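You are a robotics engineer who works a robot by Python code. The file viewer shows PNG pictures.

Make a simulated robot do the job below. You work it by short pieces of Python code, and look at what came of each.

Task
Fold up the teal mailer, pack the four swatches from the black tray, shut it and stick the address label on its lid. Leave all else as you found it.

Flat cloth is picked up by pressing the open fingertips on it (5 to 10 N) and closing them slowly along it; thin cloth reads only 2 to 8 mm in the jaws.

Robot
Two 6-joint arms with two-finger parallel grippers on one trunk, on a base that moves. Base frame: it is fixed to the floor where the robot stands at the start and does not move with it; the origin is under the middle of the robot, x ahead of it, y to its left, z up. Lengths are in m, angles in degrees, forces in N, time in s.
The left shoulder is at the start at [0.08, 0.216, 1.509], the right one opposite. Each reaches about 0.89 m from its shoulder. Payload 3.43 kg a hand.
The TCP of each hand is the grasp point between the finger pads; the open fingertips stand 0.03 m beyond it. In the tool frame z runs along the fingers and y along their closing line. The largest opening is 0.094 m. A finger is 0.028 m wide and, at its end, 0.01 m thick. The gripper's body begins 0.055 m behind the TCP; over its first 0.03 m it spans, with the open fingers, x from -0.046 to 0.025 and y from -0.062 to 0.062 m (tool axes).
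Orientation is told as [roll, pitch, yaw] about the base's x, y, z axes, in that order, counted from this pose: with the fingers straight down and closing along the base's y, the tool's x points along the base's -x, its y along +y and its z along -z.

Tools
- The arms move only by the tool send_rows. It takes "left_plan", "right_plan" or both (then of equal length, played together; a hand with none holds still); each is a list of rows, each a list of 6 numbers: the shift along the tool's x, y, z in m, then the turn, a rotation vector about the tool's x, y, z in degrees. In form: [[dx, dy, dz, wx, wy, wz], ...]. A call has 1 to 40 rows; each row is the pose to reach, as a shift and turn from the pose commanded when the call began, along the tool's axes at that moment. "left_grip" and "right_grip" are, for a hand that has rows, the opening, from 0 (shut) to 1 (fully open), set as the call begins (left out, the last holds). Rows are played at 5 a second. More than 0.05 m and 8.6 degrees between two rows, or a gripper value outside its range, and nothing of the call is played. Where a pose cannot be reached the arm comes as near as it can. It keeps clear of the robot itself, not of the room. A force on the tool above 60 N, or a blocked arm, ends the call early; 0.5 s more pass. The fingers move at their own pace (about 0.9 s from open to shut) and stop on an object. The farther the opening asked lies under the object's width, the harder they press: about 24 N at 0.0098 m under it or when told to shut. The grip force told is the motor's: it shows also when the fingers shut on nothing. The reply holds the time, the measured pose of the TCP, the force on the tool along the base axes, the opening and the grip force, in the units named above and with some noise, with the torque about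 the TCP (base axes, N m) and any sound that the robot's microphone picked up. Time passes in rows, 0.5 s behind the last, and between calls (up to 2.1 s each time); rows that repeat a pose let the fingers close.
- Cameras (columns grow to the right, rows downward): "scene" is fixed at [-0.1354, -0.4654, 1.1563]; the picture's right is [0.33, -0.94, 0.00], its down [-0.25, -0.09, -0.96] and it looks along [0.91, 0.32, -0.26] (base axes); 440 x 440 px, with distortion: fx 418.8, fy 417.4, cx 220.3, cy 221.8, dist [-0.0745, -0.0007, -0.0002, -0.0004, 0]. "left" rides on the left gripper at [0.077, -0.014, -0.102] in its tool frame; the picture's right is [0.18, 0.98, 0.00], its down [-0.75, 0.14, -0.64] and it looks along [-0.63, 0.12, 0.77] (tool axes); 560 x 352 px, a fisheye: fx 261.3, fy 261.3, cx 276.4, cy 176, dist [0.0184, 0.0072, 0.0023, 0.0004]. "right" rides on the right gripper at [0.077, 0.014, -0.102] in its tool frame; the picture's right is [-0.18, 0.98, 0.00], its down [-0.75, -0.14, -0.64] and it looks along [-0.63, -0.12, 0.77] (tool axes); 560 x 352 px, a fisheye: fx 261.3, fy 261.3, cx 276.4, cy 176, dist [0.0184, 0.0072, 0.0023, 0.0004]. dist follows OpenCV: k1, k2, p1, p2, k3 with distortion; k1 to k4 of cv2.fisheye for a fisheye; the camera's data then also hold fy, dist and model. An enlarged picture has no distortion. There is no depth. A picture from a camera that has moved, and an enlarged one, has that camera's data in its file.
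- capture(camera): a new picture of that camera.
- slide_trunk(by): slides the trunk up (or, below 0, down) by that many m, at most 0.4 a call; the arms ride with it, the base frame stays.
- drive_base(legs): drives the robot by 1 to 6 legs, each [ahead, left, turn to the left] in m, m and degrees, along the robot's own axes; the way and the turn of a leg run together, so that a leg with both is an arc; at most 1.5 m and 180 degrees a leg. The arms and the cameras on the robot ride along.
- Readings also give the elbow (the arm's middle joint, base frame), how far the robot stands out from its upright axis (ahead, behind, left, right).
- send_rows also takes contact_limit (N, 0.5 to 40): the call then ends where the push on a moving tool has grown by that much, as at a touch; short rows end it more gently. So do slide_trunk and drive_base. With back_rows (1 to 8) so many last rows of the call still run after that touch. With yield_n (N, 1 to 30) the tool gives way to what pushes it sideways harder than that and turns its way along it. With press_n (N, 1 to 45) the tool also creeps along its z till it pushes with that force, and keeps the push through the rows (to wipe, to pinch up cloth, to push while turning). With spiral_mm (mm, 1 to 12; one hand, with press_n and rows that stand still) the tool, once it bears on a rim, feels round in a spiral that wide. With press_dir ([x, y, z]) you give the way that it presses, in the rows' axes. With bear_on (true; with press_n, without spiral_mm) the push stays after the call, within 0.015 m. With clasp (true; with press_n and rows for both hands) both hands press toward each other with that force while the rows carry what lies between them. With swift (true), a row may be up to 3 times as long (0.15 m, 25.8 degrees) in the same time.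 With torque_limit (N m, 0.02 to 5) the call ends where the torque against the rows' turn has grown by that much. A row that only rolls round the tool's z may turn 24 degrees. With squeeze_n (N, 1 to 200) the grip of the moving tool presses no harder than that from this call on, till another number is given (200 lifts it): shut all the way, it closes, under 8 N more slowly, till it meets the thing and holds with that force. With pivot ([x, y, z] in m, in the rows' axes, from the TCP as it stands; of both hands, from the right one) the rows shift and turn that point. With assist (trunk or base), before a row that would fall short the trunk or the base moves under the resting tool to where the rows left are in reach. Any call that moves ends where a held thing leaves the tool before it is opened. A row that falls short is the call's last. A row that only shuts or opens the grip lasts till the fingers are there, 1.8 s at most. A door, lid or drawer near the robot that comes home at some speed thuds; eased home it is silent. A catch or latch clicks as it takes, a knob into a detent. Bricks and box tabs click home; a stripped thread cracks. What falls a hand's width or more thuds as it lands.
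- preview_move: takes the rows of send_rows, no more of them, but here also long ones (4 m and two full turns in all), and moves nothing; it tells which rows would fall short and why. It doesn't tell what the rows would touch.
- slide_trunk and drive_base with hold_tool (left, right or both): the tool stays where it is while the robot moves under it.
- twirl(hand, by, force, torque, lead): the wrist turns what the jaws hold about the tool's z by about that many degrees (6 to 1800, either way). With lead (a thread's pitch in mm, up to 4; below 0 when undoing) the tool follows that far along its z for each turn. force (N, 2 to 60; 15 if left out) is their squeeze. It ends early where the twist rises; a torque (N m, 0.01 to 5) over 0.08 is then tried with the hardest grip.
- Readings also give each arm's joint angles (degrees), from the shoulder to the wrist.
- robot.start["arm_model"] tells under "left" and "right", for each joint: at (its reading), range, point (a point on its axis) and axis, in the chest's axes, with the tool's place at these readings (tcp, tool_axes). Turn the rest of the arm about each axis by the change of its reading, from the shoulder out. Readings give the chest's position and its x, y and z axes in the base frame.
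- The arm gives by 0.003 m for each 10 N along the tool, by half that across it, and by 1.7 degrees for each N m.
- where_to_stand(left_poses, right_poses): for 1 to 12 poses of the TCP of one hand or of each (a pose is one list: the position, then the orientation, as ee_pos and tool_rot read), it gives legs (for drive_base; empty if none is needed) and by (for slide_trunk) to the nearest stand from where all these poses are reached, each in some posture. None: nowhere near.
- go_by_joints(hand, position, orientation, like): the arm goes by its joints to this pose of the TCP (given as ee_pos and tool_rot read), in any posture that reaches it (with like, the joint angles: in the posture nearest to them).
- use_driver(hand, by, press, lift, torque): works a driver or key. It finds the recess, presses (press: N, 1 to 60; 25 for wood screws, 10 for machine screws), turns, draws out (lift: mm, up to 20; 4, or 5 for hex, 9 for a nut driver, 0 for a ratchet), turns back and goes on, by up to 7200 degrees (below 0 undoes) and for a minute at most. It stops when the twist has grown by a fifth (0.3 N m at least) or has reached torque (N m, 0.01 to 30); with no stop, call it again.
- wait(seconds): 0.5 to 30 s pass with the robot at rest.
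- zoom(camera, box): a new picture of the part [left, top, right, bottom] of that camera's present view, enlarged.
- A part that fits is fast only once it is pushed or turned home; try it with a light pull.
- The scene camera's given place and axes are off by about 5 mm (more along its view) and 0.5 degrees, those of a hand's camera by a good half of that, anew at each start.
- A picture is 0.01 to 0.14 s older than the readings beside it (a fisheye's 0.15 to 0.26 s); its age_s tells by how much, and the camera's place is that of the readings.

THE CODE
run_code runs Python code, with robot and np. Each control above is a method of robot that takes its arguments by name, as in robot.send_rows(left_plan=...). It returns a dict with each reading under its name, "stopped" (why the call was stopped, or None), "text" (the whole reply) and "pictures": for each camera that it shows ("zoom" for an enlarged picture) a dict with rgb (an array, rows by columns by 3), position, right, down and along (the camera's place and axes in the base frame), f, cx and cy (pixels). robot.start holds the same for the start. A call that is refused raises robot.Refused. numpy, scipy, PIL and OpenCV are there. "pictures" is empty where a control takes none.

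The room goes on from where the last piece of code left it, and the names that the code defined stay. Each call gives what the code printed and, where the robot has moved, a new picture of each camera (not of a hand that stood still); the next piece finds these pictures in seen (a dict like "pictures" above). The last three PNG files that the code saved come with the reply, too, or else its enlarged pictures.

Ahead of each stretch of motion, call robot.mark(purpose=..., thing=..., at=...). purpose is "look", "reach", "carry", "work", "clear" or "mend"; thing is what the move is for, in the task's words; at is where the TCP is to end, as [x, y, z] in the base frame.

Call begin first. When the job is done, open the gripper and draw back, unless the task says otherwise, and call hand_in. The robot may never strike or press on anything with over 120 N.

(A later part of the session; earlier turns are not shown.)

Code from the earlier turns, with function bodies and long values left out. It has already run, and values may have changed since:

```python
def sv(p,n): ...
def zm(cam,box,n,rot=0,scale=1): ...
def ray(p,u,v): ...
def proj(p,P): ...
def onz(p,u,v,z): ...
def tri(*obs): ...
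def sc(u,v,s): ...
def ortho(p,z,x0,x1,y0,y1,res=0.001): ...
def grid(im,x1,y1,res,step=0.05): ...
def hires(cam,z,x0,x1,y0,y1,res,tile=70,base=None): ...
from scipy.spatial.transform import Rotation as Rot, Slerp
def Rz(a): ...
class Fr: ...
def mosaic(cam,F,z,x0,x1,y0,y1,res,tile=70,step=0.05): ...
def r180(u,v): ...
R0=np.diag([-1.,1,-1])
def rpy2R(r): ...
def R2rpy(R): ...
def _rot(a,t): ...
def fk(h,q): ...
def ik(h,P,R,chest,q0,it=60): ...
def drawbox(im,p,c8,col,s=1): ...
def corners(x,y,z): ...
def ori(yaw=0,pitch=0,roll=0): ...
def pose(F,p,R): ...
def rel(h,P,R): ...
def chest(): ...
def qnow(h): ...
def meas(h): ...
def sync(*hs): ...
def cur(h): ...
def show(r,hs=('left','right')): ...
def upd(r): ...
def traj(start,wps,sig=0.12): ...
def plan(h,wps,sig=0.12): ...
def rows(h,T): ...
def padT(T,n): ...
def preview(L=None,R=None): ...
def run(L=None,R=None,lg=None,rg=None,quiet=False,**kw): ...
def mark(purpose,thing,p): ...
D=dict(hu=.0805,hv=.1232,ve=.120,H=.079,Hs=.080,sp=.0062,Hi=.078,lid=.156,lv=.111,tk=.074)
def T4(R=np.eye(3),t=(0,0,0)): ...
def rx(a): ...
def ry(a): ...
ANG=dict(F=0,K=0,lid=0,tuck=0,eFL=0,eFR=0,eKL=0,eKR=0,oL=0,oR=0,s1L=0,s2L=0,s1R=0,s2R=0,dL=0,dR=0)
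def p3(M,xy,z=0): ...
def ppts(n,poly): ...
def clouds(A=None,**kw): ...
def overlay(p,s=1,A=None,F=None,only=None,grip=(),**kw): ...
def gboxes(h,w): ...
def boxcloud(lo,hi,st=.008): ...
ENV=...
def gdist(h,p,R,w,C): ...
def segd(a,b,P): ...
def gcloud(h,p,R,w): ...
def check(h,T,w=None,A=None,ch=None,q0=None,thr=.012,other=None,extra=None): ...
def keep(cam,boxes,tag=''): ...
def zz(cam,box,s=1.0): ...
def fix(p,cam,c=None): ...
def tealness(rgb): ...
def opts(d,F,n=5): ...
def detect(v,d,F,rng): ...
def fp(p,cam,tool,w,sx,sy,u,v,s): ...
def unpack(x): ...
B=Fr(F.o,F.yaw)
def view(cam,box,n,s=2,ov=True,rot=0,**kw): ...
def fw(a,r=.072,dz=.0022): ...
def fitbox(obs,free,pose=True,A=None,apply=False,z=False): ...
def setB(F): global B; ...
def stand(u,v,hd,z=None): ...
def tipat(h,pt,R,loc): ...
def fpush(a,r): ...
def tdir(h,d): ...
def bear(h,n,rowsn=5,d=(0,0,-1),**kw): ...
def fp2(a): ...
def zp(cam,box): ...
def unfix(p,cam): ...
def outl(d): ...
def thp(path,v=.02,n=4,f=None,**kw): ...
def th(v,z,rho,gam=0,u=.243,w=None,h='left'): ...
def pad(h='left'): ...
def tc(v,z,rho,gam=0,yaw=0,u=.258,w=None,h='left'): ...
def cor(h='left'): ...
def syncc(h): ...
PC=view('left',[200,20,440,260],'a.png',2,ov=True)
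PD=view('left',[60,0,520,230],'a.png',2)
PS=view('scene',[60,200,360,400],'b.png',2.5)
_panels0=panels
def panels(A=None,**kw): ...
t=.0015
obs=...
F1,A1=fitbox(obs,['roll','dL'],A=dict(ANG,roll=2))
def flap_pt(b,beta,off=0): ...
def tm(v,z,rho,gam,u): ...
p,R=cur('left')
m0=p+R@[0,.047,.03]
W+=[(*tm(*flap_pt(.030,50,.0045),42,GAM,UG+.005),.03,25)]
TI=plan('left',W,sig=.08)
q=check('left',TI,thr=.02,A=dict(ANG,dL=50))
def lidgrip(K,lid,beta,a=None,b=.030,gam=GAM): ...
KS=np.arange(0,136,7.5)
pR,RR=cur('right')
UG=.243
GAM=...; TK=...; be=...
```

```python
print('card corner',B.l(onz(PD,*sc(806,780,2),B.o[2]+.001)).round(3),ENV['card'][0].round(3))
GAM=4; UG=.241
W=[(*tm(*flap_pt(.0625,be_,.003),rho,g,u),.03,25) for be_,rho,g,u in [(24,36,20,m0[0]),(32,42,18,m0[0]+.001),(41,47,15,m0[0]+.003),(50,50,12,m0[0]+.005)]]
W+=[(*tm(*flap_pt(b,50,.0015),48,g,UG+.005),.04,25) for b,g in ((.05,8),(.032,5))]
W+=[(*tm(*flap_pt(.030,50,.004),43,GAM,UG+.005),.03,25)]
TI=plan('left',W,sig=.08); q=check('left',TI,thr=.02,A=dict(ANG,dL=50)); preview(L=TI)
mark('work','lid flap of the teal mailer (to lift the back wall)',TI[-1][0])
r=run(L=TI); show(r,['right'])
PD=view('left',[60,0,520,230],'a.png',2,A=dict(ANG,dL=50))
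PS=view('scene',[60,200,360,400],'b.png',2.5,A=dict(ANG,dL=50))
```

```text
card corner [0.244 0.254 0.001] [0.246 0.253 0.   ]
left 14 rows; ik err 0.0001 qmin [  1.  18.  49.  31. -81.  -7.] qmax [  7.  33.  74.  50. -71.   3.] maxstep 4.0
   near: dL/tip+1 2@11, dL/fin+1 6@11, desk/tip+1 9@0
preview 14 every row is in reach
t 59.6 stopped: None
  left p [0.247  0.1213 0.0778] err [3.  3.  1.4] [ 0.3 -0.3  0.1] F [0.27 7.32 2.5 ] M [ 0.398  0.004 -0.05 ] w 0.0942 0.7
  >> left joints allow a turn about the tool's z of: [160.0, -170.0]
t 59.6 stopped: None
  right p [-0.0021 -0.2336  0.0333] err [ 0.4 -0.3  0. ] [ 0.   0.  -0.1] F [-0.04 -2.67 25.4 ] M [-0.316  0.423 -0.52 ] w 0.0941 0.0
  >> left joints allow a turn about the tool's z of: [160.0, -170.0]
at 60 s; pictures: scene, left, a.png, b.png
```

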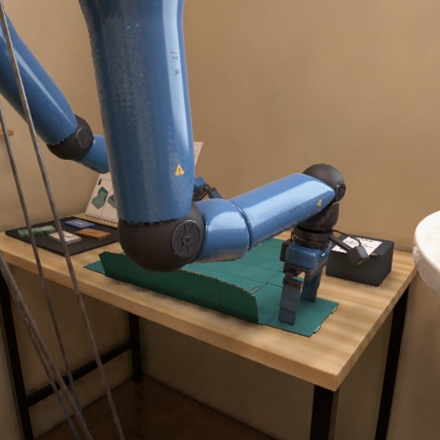

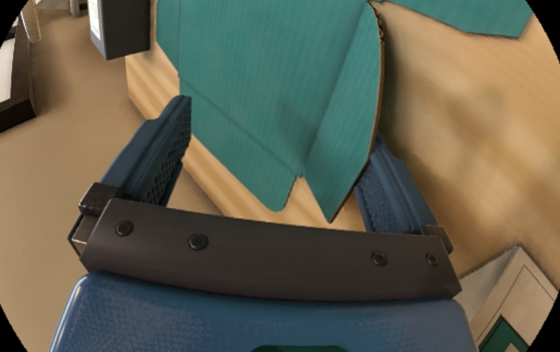

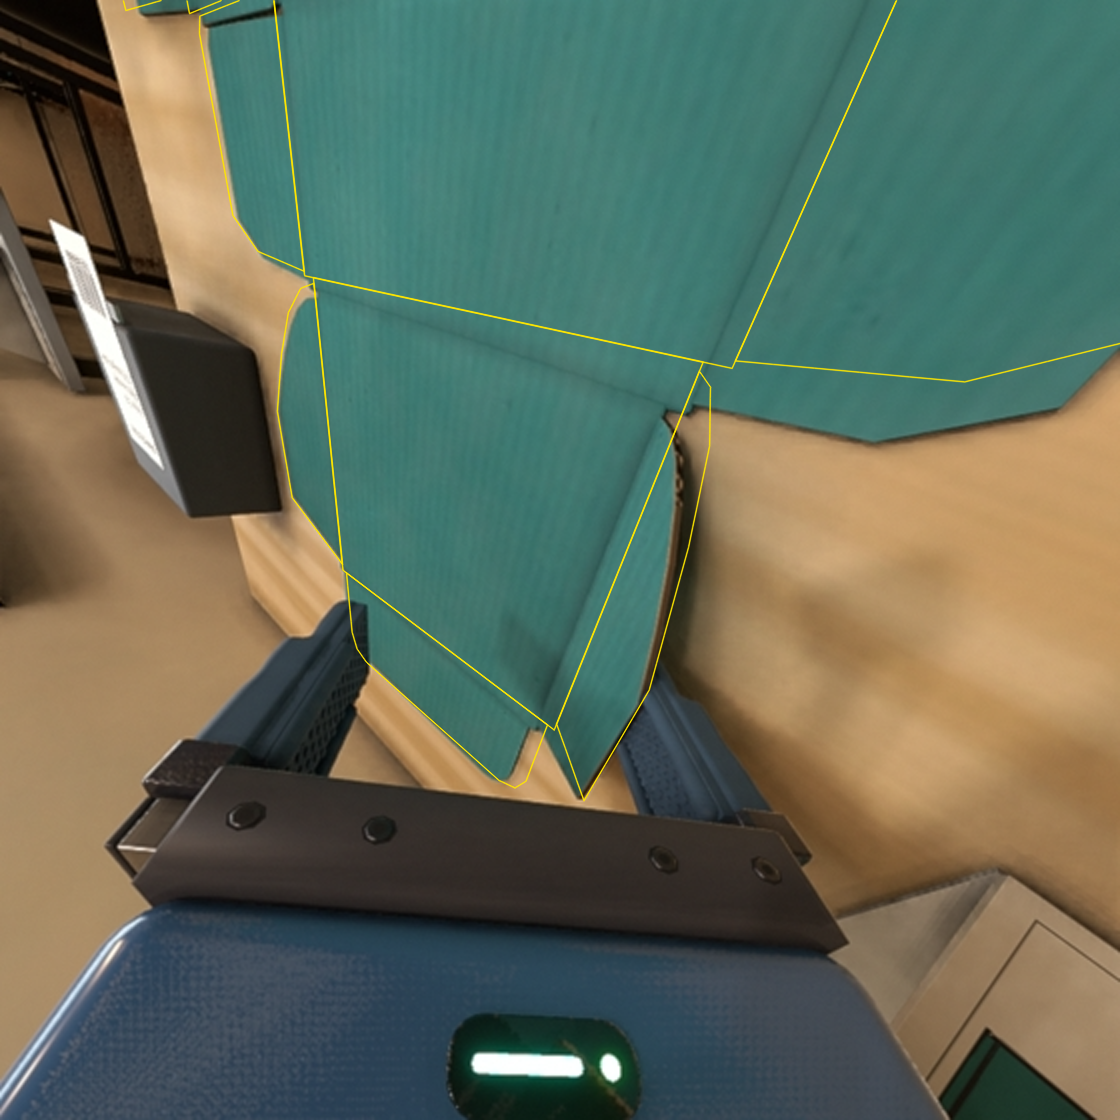

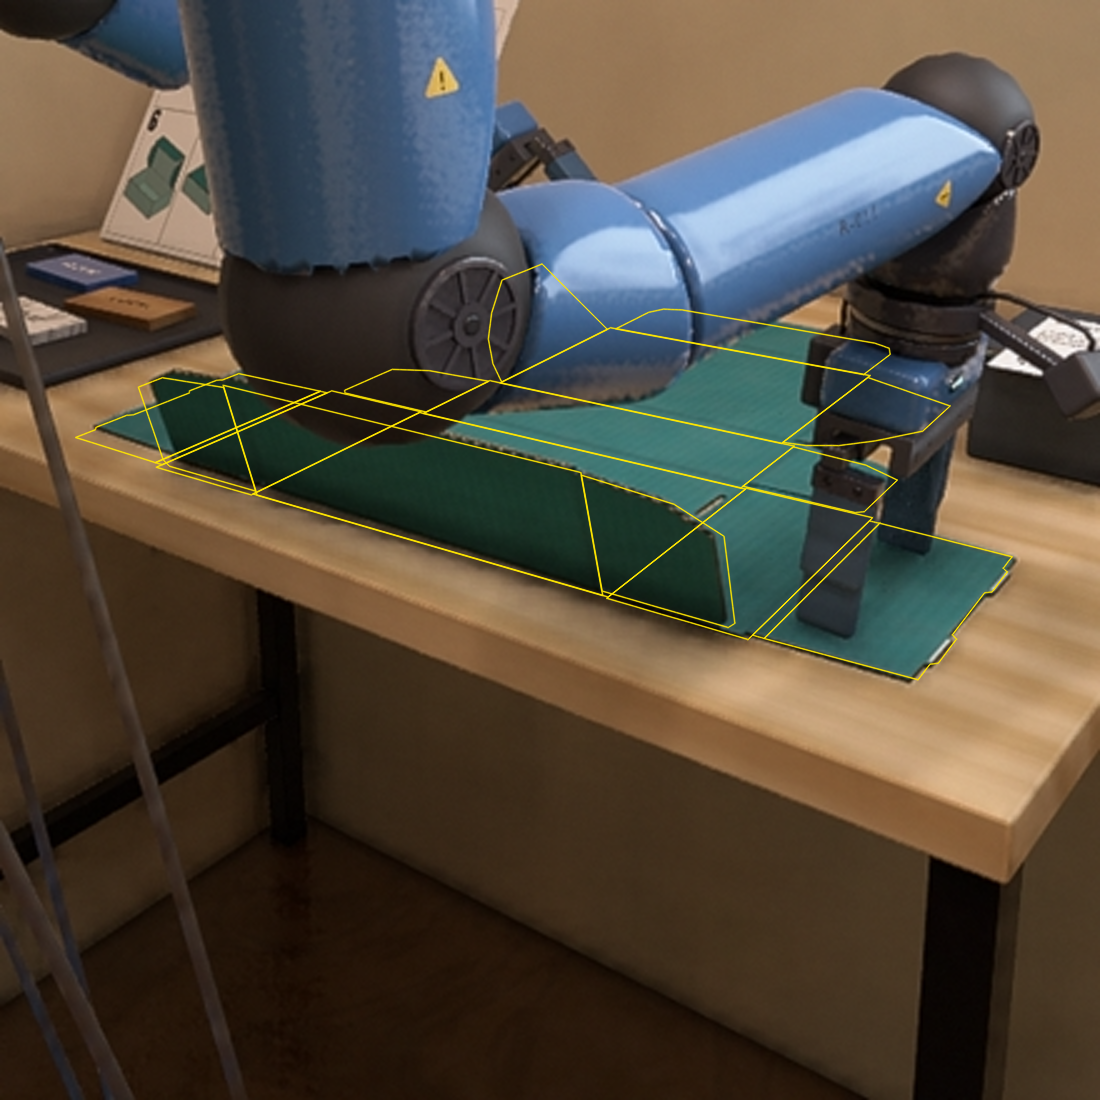

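```python
obs=[(PD,2,'lid',(0,D['lv'],t),(665,409)),(PD,2,'lid',(D['lid'],D['lv'],t),(541,729)),(PD,2,'eKL',(.0716,.050,t),(873,441)),(PD,2,'eKL',(.0598,.0739,t),(1057,407)),
 (PD,2,'dL',(.1225,D['du'],t),(580,797)),(PD,2,'eKR',(.0598,-.0739,t),(237,222)),(PD,2,'base',(D['hu']+.002,-D['ve'],t),(281,6)),
 (PS,2.5,'iL',(-D['iw'],D['Hi'],t),(94,427)),(PS,2.5,'iR',(-D['iw'],-D['Hi'],t),(909,680)),(PS,2.5,'iR',(D['iw'],-D['Hi'],t),(1015,557))]
F1,A1=fitbox(obs,['roll','dL'],A=dict(ANG,roll=0,dL=45))
setB(F1); sv(overlay(PD,2,A=A1),'a.png')
P,R=meas('left'); M=panels(A1)['dL'][0]; Mi=np.linalg.inv(M)
for x_ in (-.0135,0,.0135): print((Mi@np.r_[B.l(P+R@[x_,.047,.03]),1])[:3].round(4))
print((M[:3,:3].T@B.R.T@R).round(3))
```

```text
shift [5.6 0. ] yaw -2.06 {'roll': np.float64(-0.3), 'dL': np.float64(40.9)} res [ 0.8 -1.7 -3.3  0.1  2.4  0.8  1.4  0.9 -0.   0.9 -3.6 -1.4 -3.9 -0.6
 -1.   2.3 -0.2 -0.8 -0.6  0.1]
[ 0.0963  0.0441 -0.0047]
[ 0.0828  0.0427 -0.0046]
[ 0.0694  0.0414 -0.0044]
[[-0.995 -0.025  0.099]
 [-0.101  0.116 -0.988]
 [ 0.013 -0.993 -0.118]]
at 60 s; pictures: a.png
```

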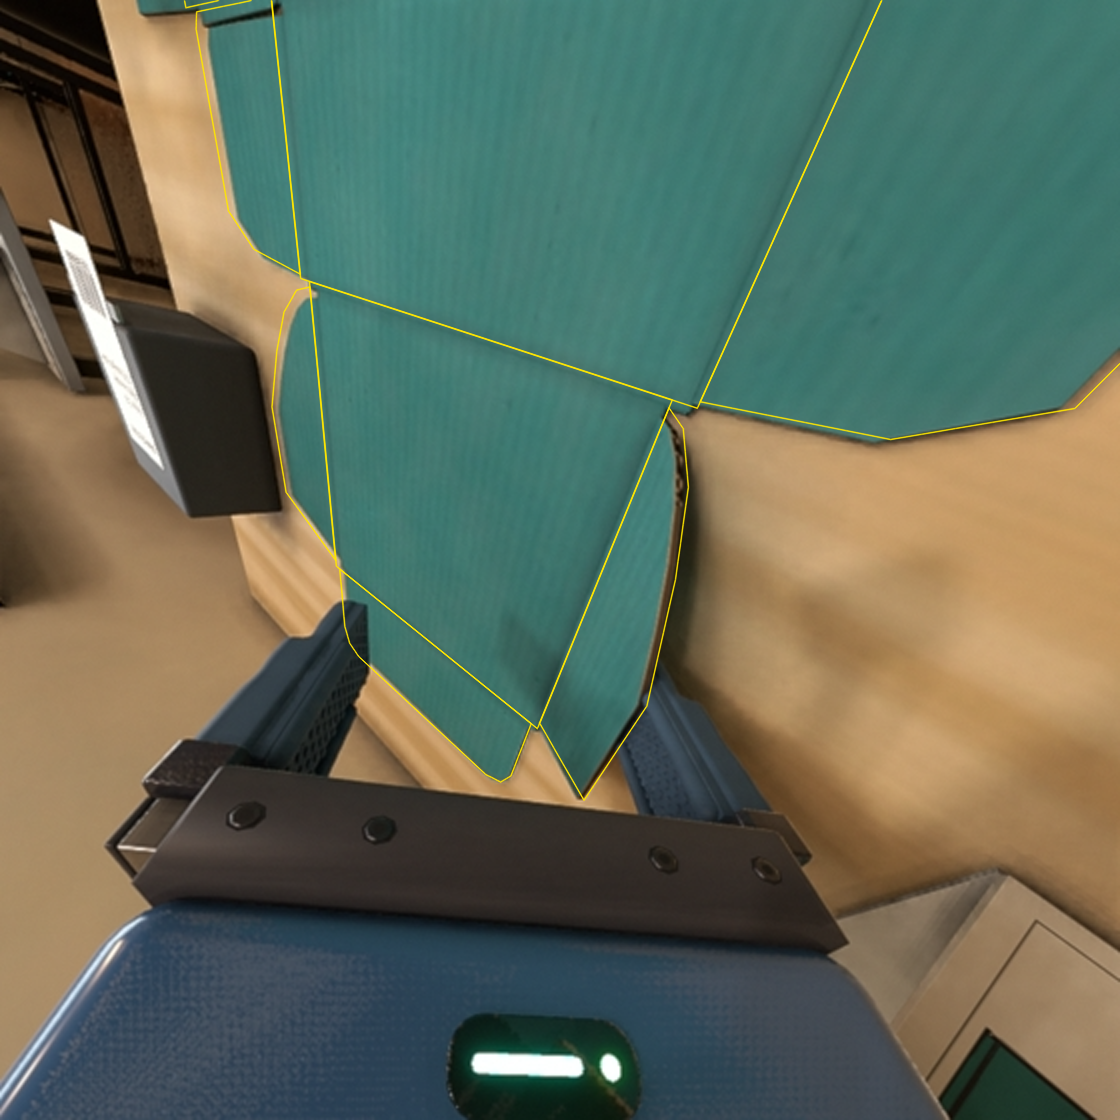

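```python
syncc('left'); sync('right'); UG=.233; ua=UG+.005; print(cur('left')[0]+cur('left')[1]@[0,.047,.03])
W=[(*tm(*flap_pt(.046,43,.0015),57,5,ua),.03,25),(*tm(*flap_pt(.031,44,.0015),57,GAM,ua),.03,25),(*tm(*flap_pt(.030,44,.004),47,GAM,ua),.03,25)]
TI=plan('left',W,sig=.08); q=check('left',TI,thr=.02,A=dict(ANG,dL=44))
G0=lidgrip(0,0,45,gam=GAM); check('left',[G0],w=.007,q0=q,thr=.02,A=dict(ANG,dL=45)); preview(L=TI+[G0])
r=run(L=TI)
PD=view('left',[300,60,460,220],'a.png',2,A=dict(ANG,dL=44))
```

```text
[0.23877369 0.14172877 0.02268589]
left 9 rows; ik err 0.0000 qmin [  3.  34.  30.  46. -82. -20.] qmax [  8.  40.  47.  58. -79.  -7.] maxstep 6.0
   near: dL/tip+1 2@5, dL/fin+1 5@8, card/body 10@3, desk/tip+1 12@8, card/body2 13@5
left 1 rows; ik err 0.0000 qmin [  6.  41.  28.  47. -75. -19.] qmax [  6.  41.  28.  47. -75. -19.] maxstep 0
   near: card/body2 3@0, dL/fin+1 3@0, dL/tip+1 3@0, dL/tip-1 3@0, dL/fin-1 4@0, card/body 10@0, desk/tip+1 13@0, card/wrist 15@0
preview 10 every row is in reach
t 62.2 stopped: None
  left p [0.2323 0.1206 0.0742] err [-3.6 -3.3 -0.4] [ 0.3  0.1 -0.3] F [-0.71  1.57 -0.9 ] M [-0.027  0.024  0.03 ] w 0.0941 0.8
  >> left joints allow a turn about the tool's z of: [160.0, -180.0]
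at 62 s; pictures: scene, left, a.png
```

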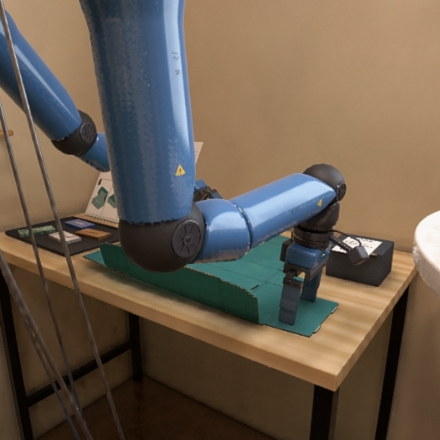

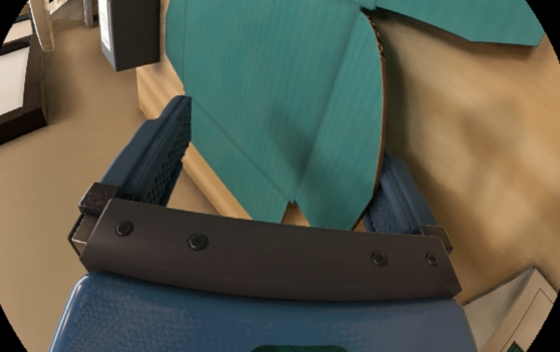

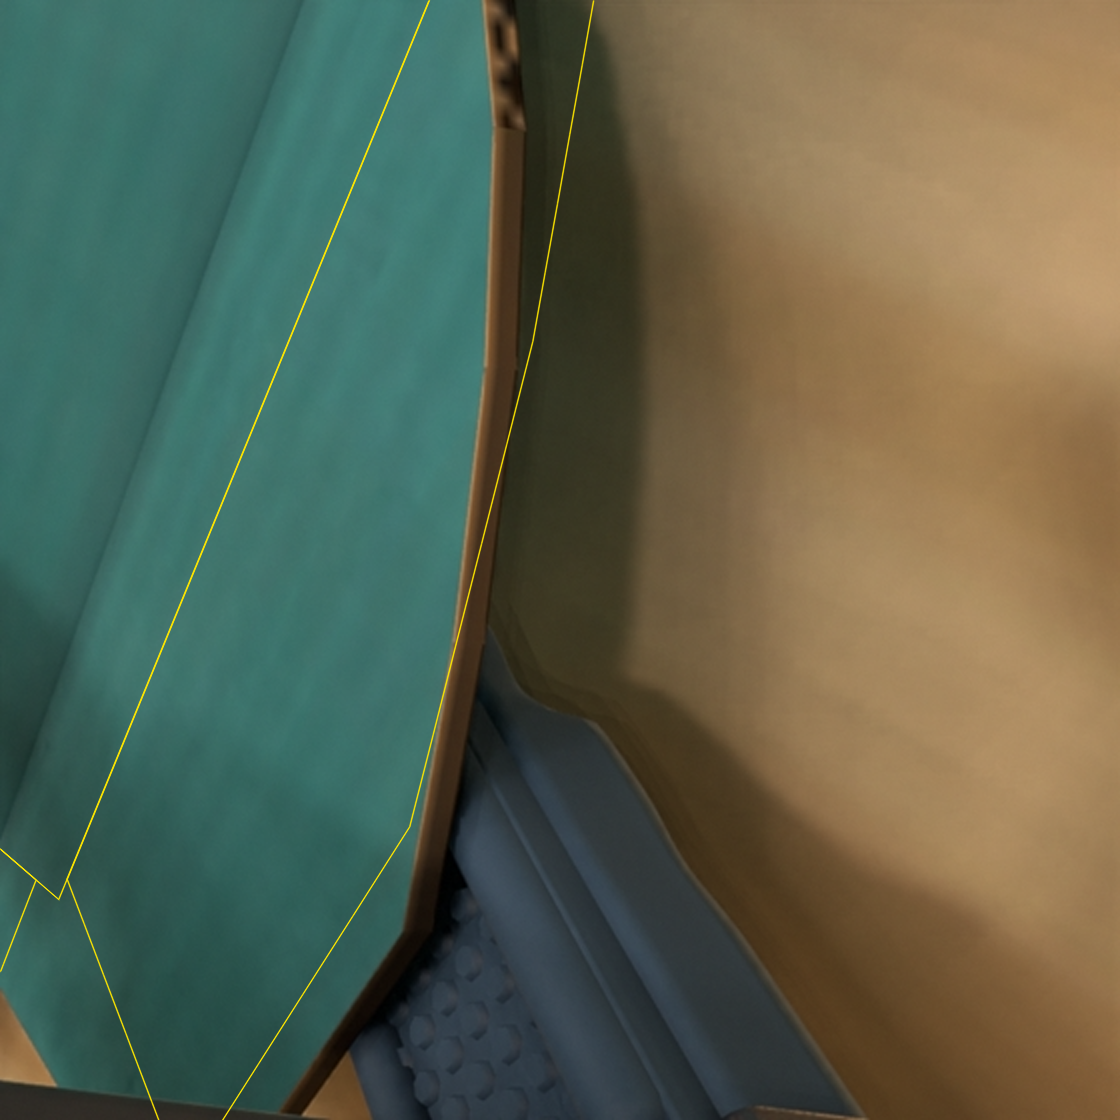

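```python
PE=view('left',[60,0,520,230],'a.png',2,A=dict(ANG,dL=32,roll=3))
PS=view('scene',[60,200,360,400],'b.png',2.5,A=dict(ANG,dL=32,roll=3))
```

```text
at 62 s; pictures: a.png, b.png
```

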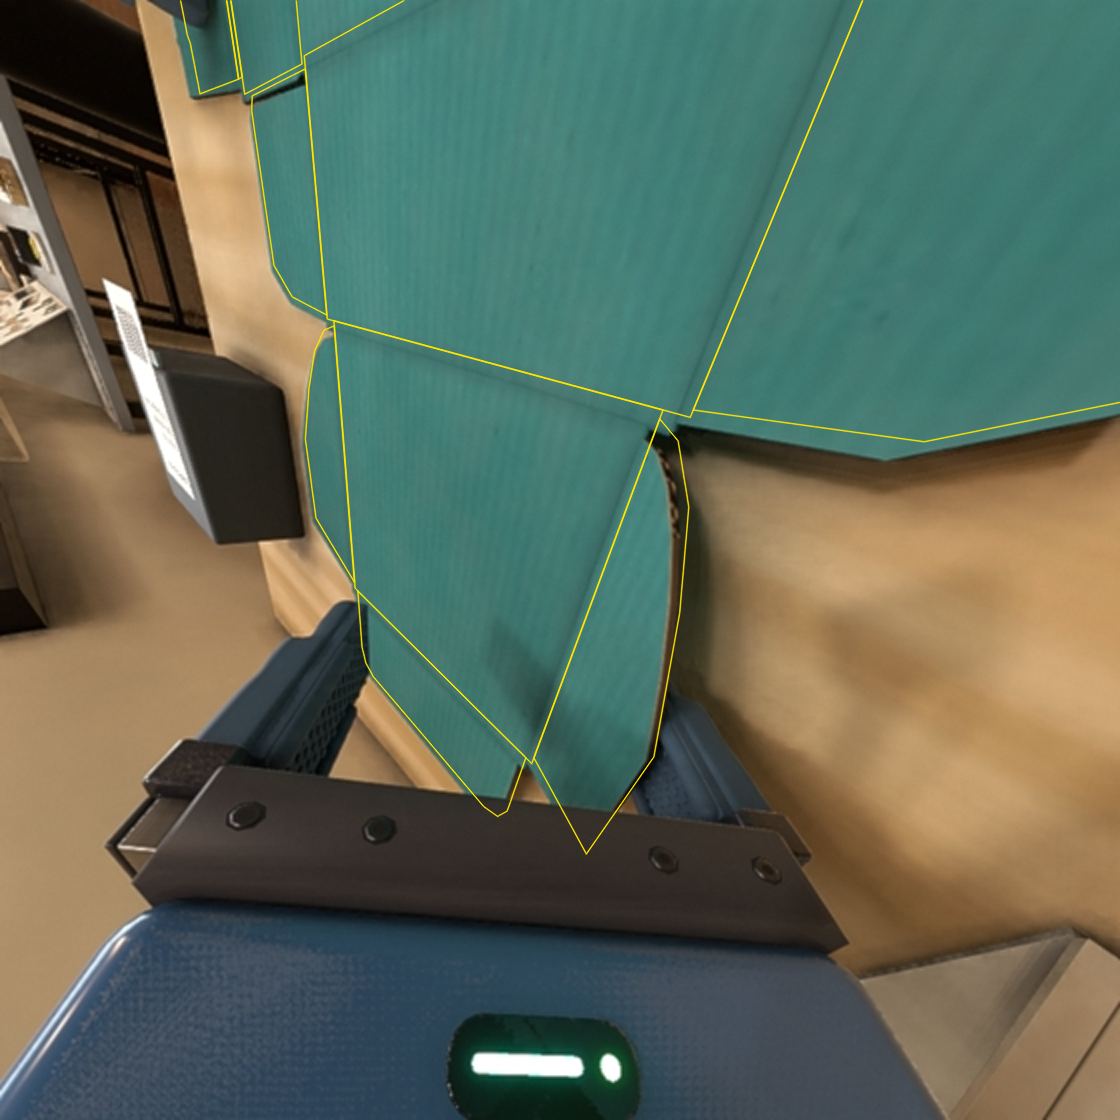

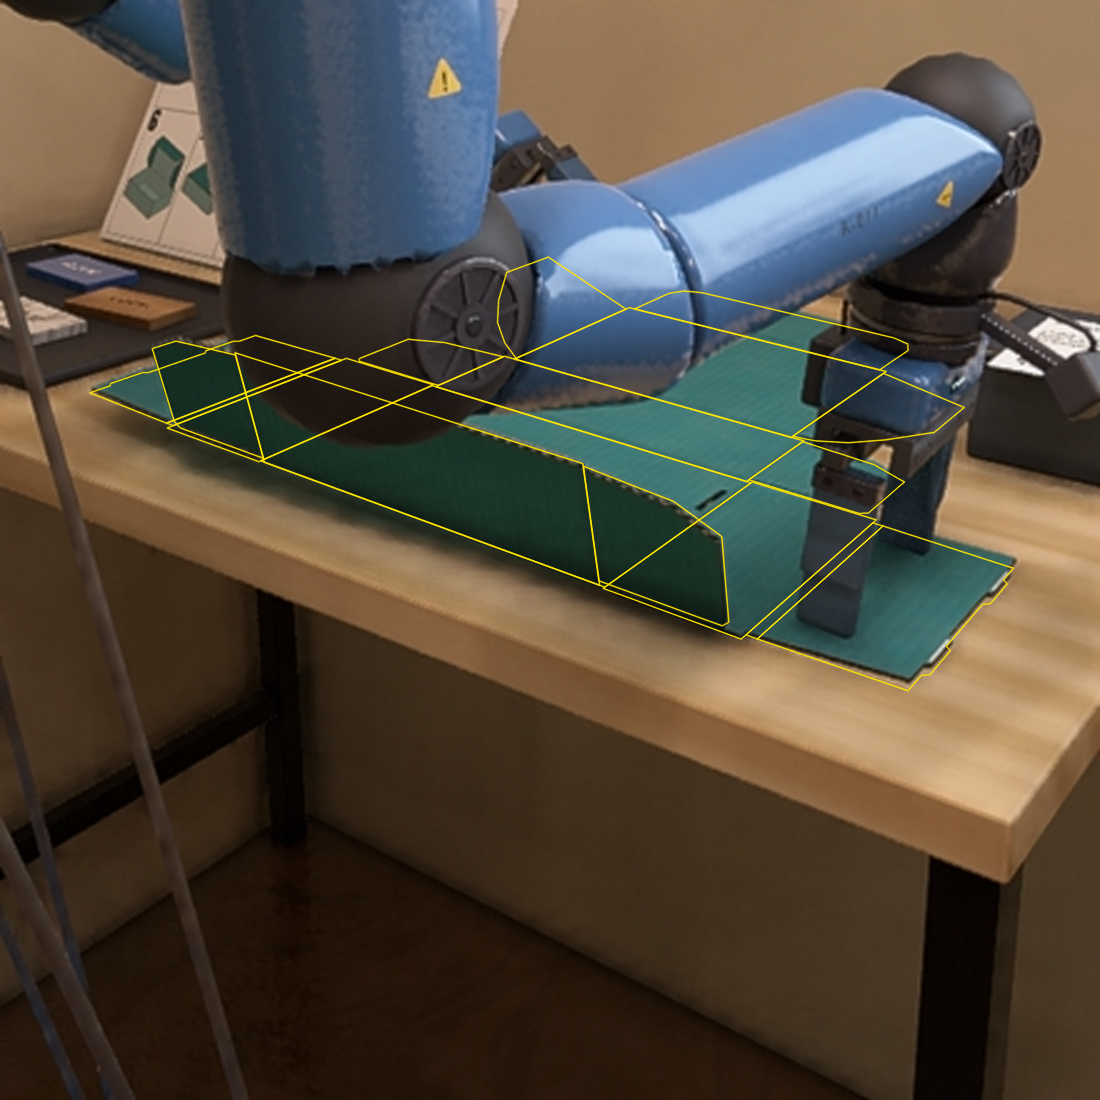

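```python
def intool(p,uv,s,h,y):
    P,R=meas(h); o,d=ray(p,*sc(*uv,s)); o=(o-P)@R; d=d@R; return o+d*(y-o[1])/d[1]
c=intool(PE,(647,757),2,'left',.042); print(c)
obs=[(PE,2,'lid',(0,D['lv'],t),(649,429)),(PE,2,'lid',(D['lid'],D['lv'],t),(527,765)),(PE,2,'eKL',(.0716,.050,t),(886,459)),(PE,2,'dL',(.0676,D['du'],t),(647,757)),(PE,2,'eKR',(.0598,-.0739,t),(274,272)),
 (PS,2.5,'iL',(-D['iw'],D['Hi'],t),(92,388)),(PS,2.5,'F',(-D['H'],-D['ve']),(583,464))]
F1,A1=fitbox(obs,['roll','dL'],A=dict(ANG,roll=3,dL=30))
P,R=meas('left'); M=panels(A1)['dL'][0]; Mi=np.linalg.inv(M)
print((Mi@np.r_[F1.l(P+R@[0,.047,.03]),1])[:3].round(4)); setB(F1); sync('left','right')
print(pad())
```

```text
[ 0.00579316  0.042      -0.0196283 ]
shift [ 2.  -0.5] yaw -0.28 {'roll': np.float64(3.0), 'dL': np.float64(29.9)} res [ 0.2 -1.6 -0.7 -0.1  1.8  0.6  0.   0.6 -0.9 -1.   1.1  0.5  0.5 -0.9]
[ 0.0758  0.0215 -0.0117]
[0.23162841 0.13265689 0.01945189]
at 62 s; pictures: none, as the robot has not moved
```

```python
G0=lidgrip(0,0,46,a=.0758,b=.025,gam=4); G0=(G0[0]+[0,0,.001],G0[1])
p,R=cur('left'); sl=Slerp([0,1],Rot.from_matrix([R,G0[1]]))
T=[(p+(G0[0]-p)*k,sl(k).as_matrix()) for k in (.18,.42,.68,.92,1,1)]
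check('left',[G0],w=.007,thr=.02,A=dict(ANG,dL=46))
mark('reach','lid flap of the teal mailer (to lift the back wall)',G0[0])
r=run(L=T,lg=0.0); show(r,['right'])
PE=view('left',[60,0,520,230],'a.png',2,A=dict(ANG,dL=46))
PS=view('scene',[60,200,360,400],'b.png',2.5,A=dict(ANG,dL=46))
```

```text
left 1 rows; ik err 0.0000 qmin [  5.  39.  32.  46. -75. -17.] qmax [  5.  39.  32.  46. -75. -17.] maxstep 0
   near: dL/fin+1 3@0, dL/tip+1 3@0, dL/tip-1 4@0, dL/fin-1 4@0, card/body2 8@0, desk/tip+1 11@0, card/body 17@0, card/wrist 20@0
t 63.5 stopped: None
  left p [0.2281 0.1429 0.0404] err [-1.4 -4.  -1.6] [-0.6  0.  -0.1] F [-2.58 -8.41 -0.2 ] M [-0.357  0.104  0.28 ] w 0.0067 24.0
  >> left joints allow a turn about the tool's z of: [150.0, -190.0]
t 63.5 stopped: None
  right p [-2.000e-04 -2.329e-01  3.340e-02] err [-0.   0.4  0.1] [0.3 0.  0.4] F [ 1.24  3.21 25.5 ] M [-0.19   0.416 -0.24 ] w 0.0941 0.0
  >> left joints allow a turn about the tool's z of: [150.0, -190.0]
at 64 s; pictures: scene, left, a.png, b.png
```

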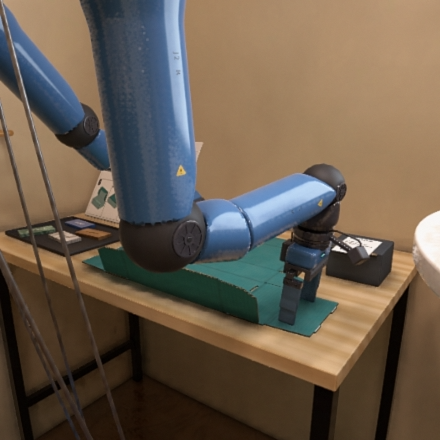

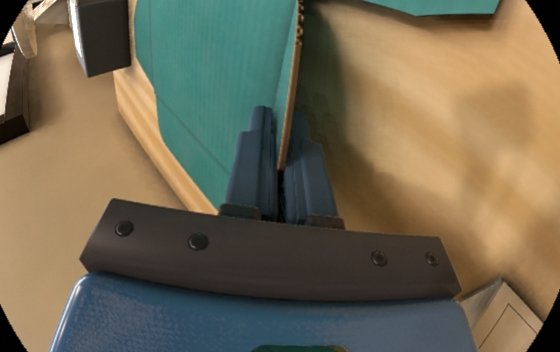

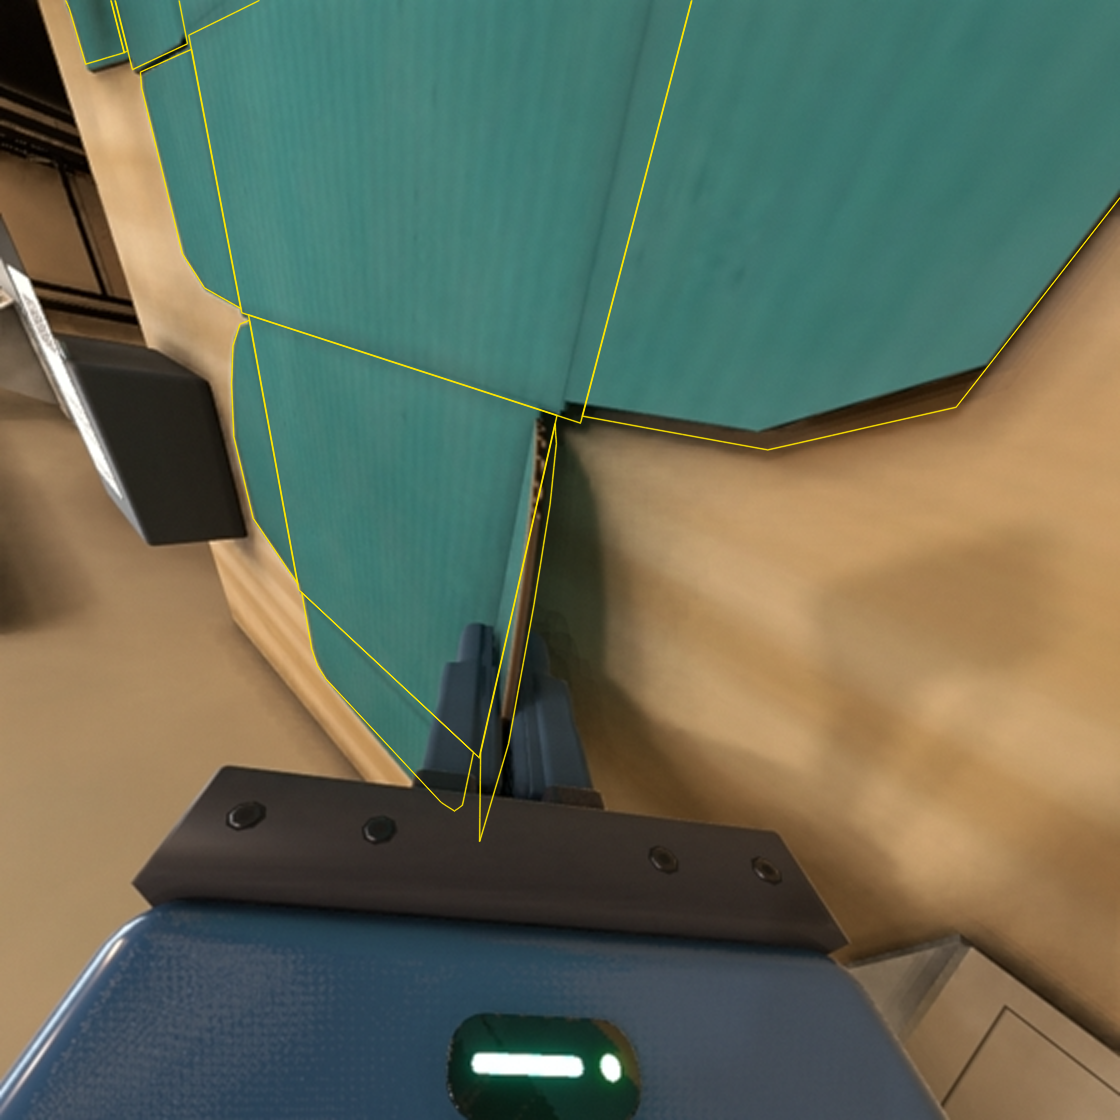

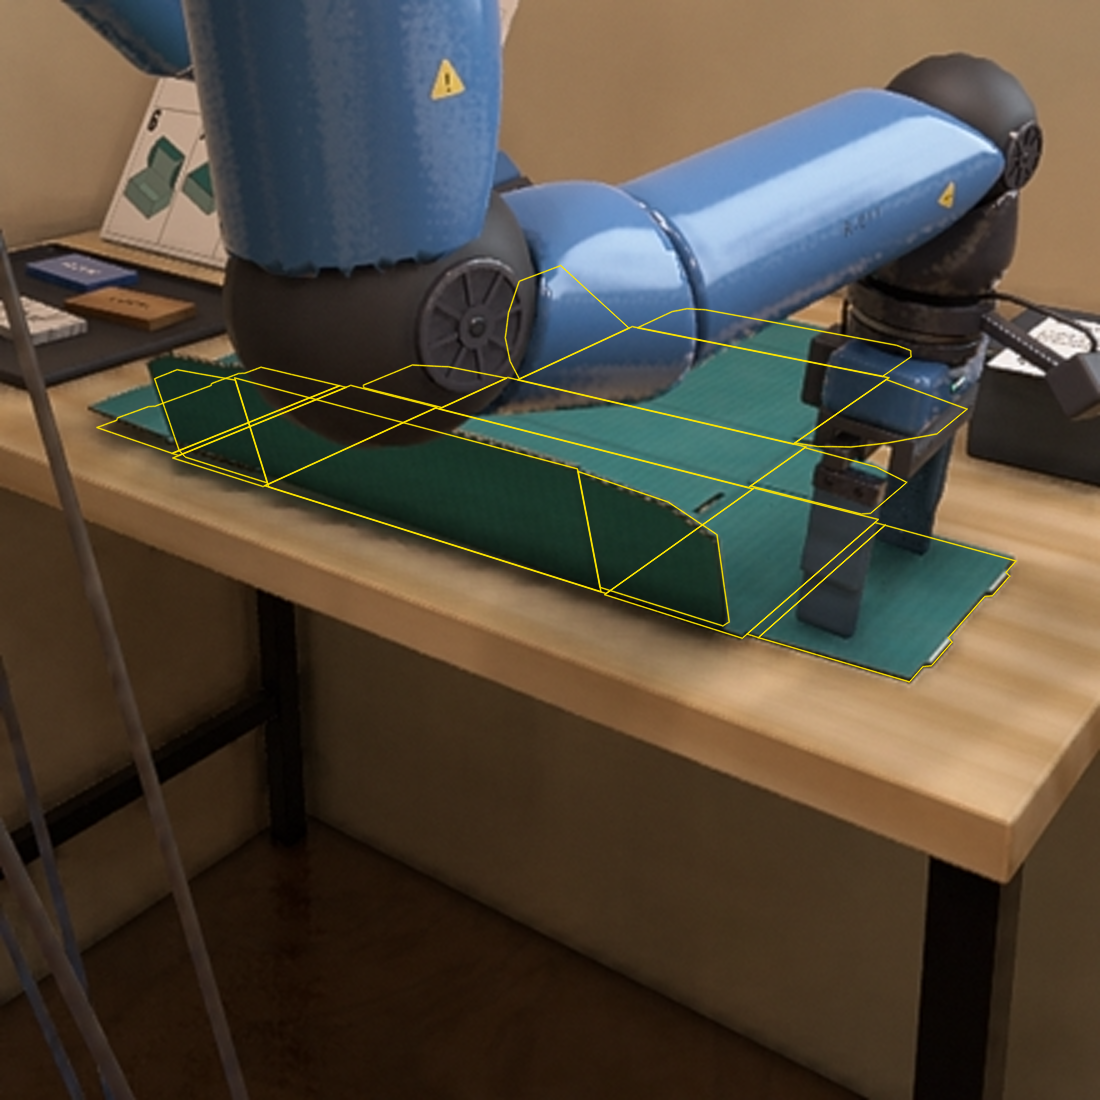

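```python
obs=[(PE,2,'lid',(0,D['lv'],t),(537,411)),(PE,2,'eKL',(.0716,.050,t),(758,429)),(PE,2,'eKL',(.0598,.0739,t),(990,365)),(PE,2,'eKL',(.0755,.0,t),(566,402)),(PE,2,'dL',(.0676,D['du']),(507,716)),(PE,2,'eKR',(.0598,-.0739,t),(185,260)),
 (PE,2,'base',(D['hu']+.002,-D['ve'],t),(189,43)),(PS,2.5,'iL',(-D['iw'],D['Hi'],t),(88,408)),(PS,2.5,'F',(-D['H'],-D['ve']),(581,467))]
F1,A1=fitbox(obs,['roll','dL'],A=dict(ANG,roll=1.3,dL=43))
P,R=meas('left'); M=panels(A1)['dL'][0]; Mi=np.linalg.inv(M)
print('tip in flap',(Mi@np.r_[F1.l(P+R@[0,0,.03]),1])[:3].round(4)); print((M[:3,:3].T@F1.R.T@R).round(3))
print(intool(PE,(507,716),2,'left',0))
```

```text
shift [-3.1 -1.2] yaw 0.42 {'roll': np.float64(1.3), 'dL': np.float64(42.5)} res [ 0.8 -2.8  0.8 -0.8 -1.2 -1.3 -0.  -1.4 -1.   7.5 -1.2 -2.4 -2.2 -0.6
  1.4  2.5 -0.1  0.5]
tip in flap [ 0.0783  0.0165 -0.0012]
[[-0.998  0.007  0.062]
 [-0.062  0.026 -0.998]
 [-0.008 -1.    -0.026]]
[ 0.01304203  0.         -0.01774161]
at 64 s; pictures: none, as the robot has not moved
```

```python
F1,A1=fitbox(obs[:4]+obs[5:],['roll','dL'],A=dict(ANG,roll=1.3,dL=43)); 
P,R=meas('left'); M=panels(A1)['dL'][0]; tf=(np.linalg.inv(M)@np.r_[F1.l(P+R@[0,0,.03]),1])[:3]; print(tf)
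setB(F1); syncc('left'); sync('right')
AG,BG,GG=float(tf[0]),.0145,3.6
be=lambda K:np.interp(K,[0,30,60,90,135],[45,42,32,18,2])
LG=lambda K,lid=0,dr=0: lidgrip(K,lid,be(K),a=AG+dr,b=BG,gam=GG)
print(cur('left')[0],LG(0)[0],LG(6)[0])
KS=np.arange(6,136,7.5)
check('left',[LG(K) for K in KS],w=.007,thr=.02,A=lambda i:dict(ANG,K=KS[i],dL=be(KS[i])))
T=plan('left',[(*LG(K,dr=.0005),.08,28) for K in np.arange(6,61,6)],sig=.08); preview(L=T)
mark('work','back wall of the teal mailer',T[-1][0])
r=run(L=T); show(r,['right'])
PS=view('scene',[60,140,360,400],'b.png',2.5,A=dict(ANG,K=60,dL=32))
PE=view('left',[60,0,520,230],'a.png',2,A=dict(ANG,K=60,dL=32))
```

```text
shift [-1.6  0.2] yaw 0.49 {'roll': np.float64(1.6), 'dL': np.float64(43.0)} res [ 0.7 -1.6  1.4  0.6 -0.2  0.2  0.  -0.2 -1.1 -1.3 -2.5  0.1  1.2 -0.3
  0.  -0.6]
[ 0.07695993  0.01423139 -0.00135212]
[0.23130278 0.14255599 0.04108436] [0.23091862 0.14013656 0.03292439] [0.22683535 0.1404639  0.04831973]
left 18 rows; ik err 0.0001 qmin [   5.   -2.   44.   48. -111. -151.] qmax [ 21.  32.  88.  95. -70. -17.] maxstep 14.0
   near: iL/cam 2@17, desk/cam 2@17, dL/fin+1 3@3, dL/tip+1 3@5, dL/fin-1 3@2, dL/tip-1 3@16, tray/wrist 12@17, lid/tip-1 14@17, lid/tip+1 14@17, desk/tip+1 16@0, card/body2 20@0
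preview 13 every row is in reach
t 66.6 stopped: None
  left p [0.136  0.1502 0.145 ] err [ 1.3  3.8 -0.4] [0.1 0.2 0.6] F [ 2.79 -0.44 -1.2 ] M [ 0.065 -0.015  0.   ] w 0.0066 24.1
  >> left joints allow a turn about the tool's z of: [110.0, -230.0]
t 66.6 stopped: None
  right p [ 0.001  -0.2316  0.034 ] err [1.6 1.5 0.6] [-0.   0.1  1.5] F [-2.54  3.59 25.7 ] M [-0.179  0.182  0.36 ] w 0.0941 0.0
  >> left joints allow a turn about the tool's z of: [110.0, -230.0]
at 67 s; pictures: scene, left, b.png, a.png
```

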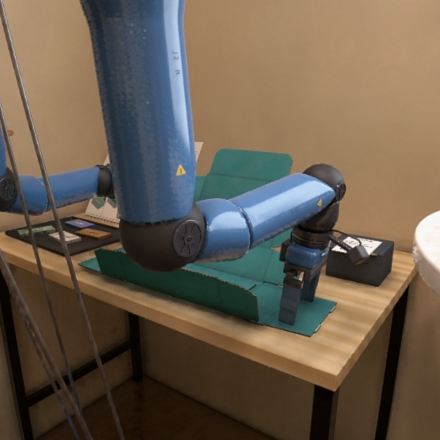

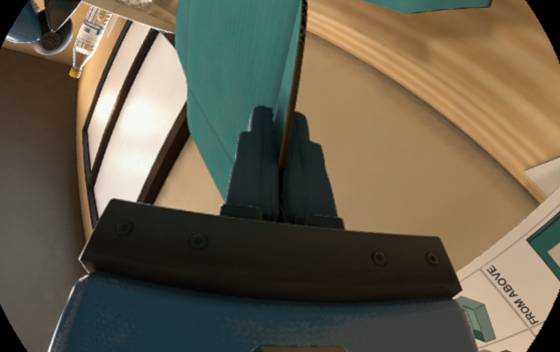

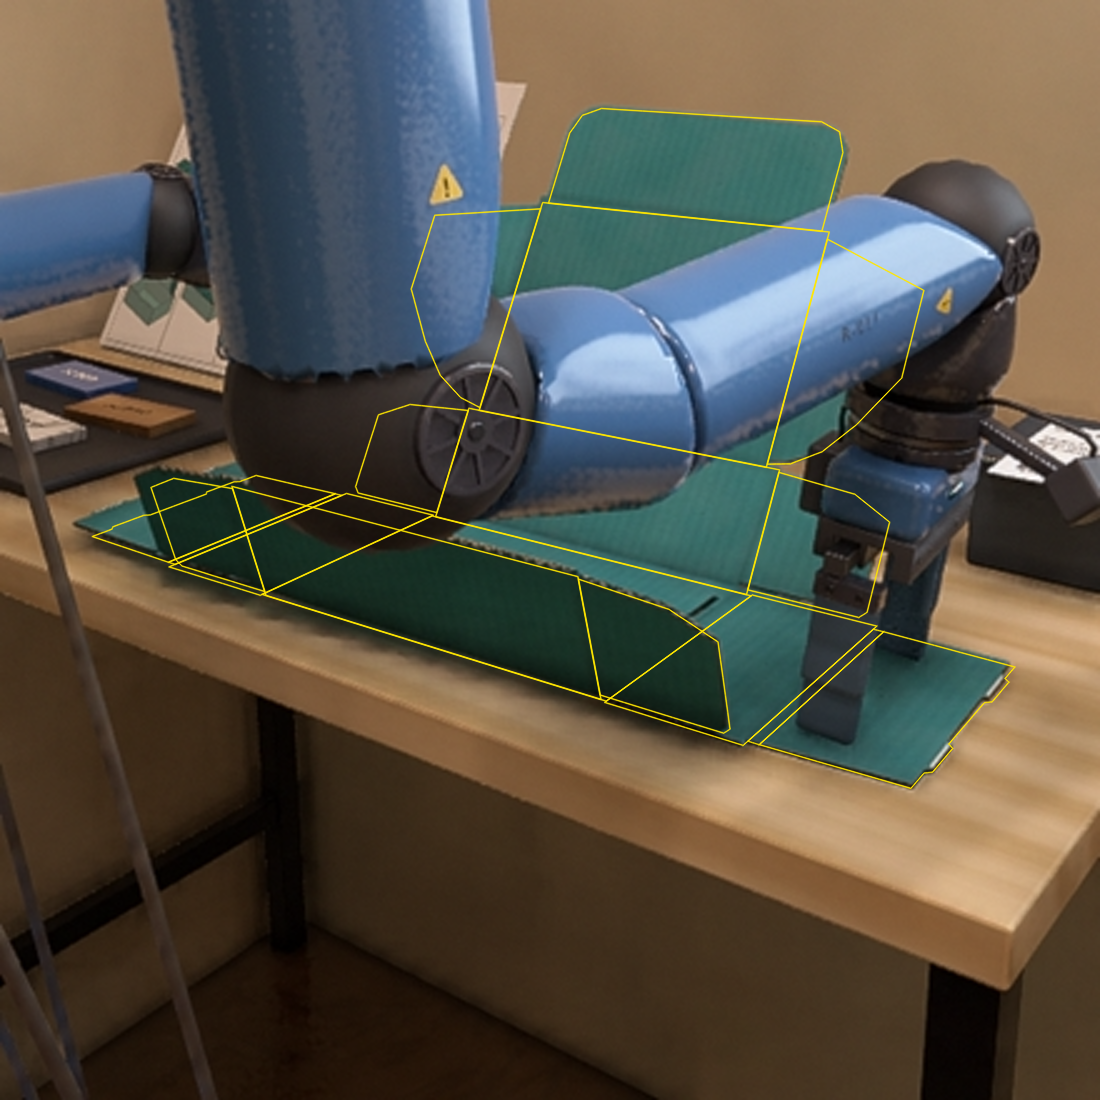

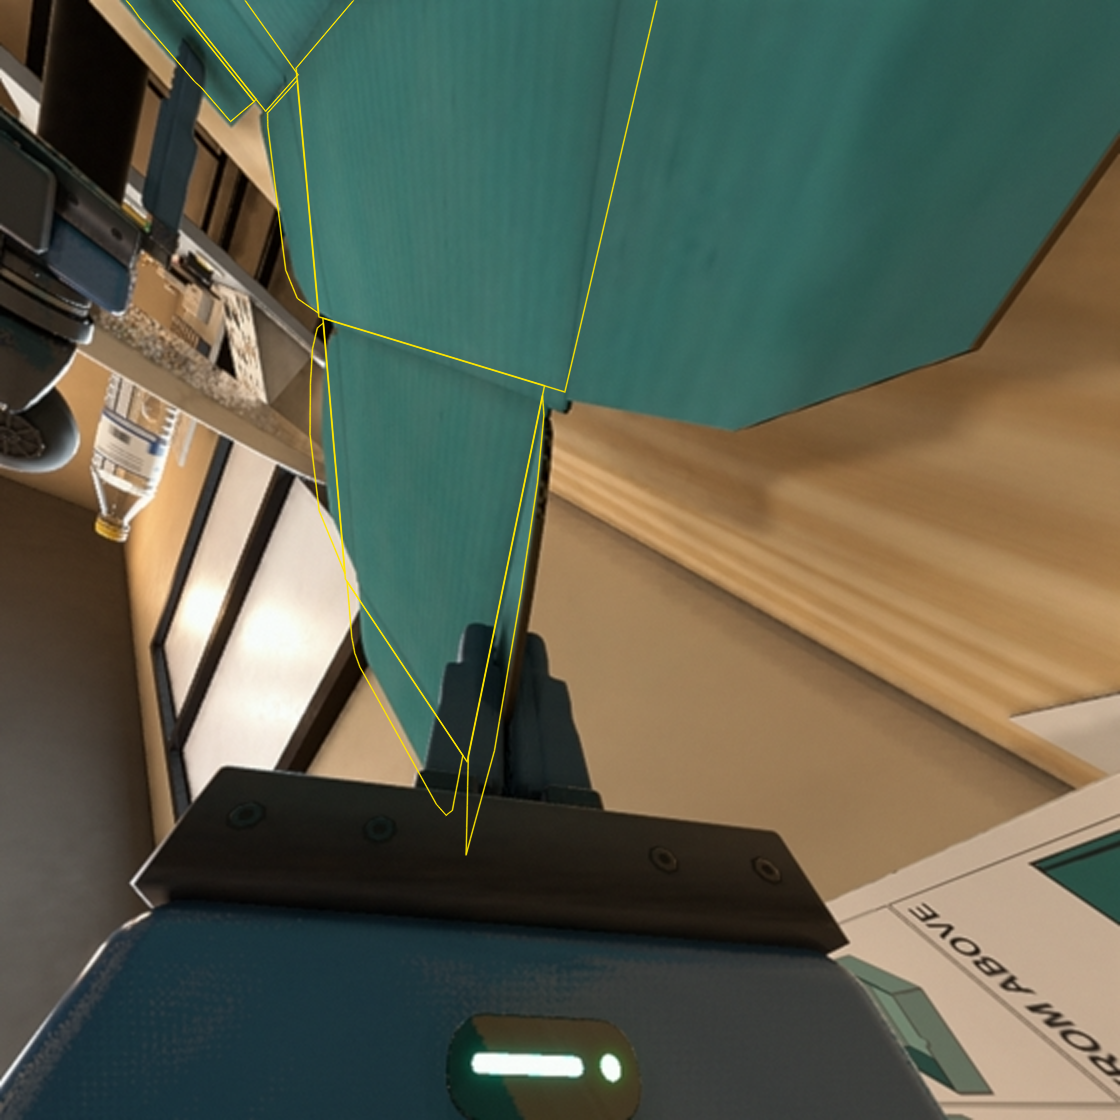

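```python
be=lambda K:np.interp(K,[0,30,60,90,120,135],[45,42,32,17,1,-5])
dr=lambda K:np.interp(K,[60,90,135],[.0005,-.002,-.003])
KS=np.arange(66,137,5.)
pR,RR=cur('right')
check('left',[LG(K,dr=dr(K)) for K in KS],w=.007,thr=.02,A=lambda i:dict(ANG,K=KS[i],dL=be(KS[i])))
check('right',[(pR,RR)]*len(KS),w=.094,thr=.02,A=lambda i:dict(ANG,K=KS[i],dL=be(KS[i])))
T=plan('left',[(*LG(K,dr=dr(K)),.08,26) for K in KS],sig=.08); preview(L=T)
mark('work','back wall of the teal mailer',T[-1][0])
r=run(L=T); show(r,['right'])
PS=view('scene',[60,140,360,400],'b.png',2.5,A=dict(ANG,K=135,dL=-5))
PE=view('left',[60,0,520,230],'a.png',2,A=dict(ANG,K=135,dL=-5))
```

```text
left 15 rows; ik err 0.0000 qmin [  13.   -0.   75.   82. -113. -152.] qmax [ 19.   1.  87.  94. -74. -69.] maxstep 7.0
   near: dL/tip+1 3@0, dL/fin+1 3@0, dL/tip-1 3@1, dL/fin-1 3@1, iL/cam 10@14, desk/cam 12@14, lid/tip+1 14@4, lid/tip-1 14@4
right 15 rows; ik err 0.0000 qmin [  12.   -2.  101.    7. -101. -104.] qmax [  12.   -2.  101.    7. -101. -104.] maxstep 0.0
   near: iR/tip+1 0@0, iR/tip-1 1@0, desk/tip+1 2@0, desk/tip-1 2@0, sR/tip-1 10@0, sR/tip+1 13@0, oR/tip-1 16@0, dR/body 19@14, oR/tip+1 19@0
preview 18 every row is in reach
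t 70.5 stopped: None
  left p [-0.0268  0.1543  0.1097] err [-1.1  1.3  1.9] [-0.6 -0.5  0.6] F [-2.33  1.89  5.6 ] M [-0.153 -0.09   0.05 ] w 0.0066 23.7
  >> left joints allow a turn about the tool's z of: [20.0, -320.0]
t 70.5 stopped: None
  right p [ 2.000e-04 -2.319e-01  3.380e-02] err [0.8 1.2 0.4] [-0.3 -0.   0.3] F [-0.82  0.83 27.1 ] M [-0.259  0.255 -0.18 ] w 0.0941 0.1
  >> left joints allow a turn about the tool's z of: [20.0, -320.0]
at 71 s; pictures: scene, left, b.png, a.png
```

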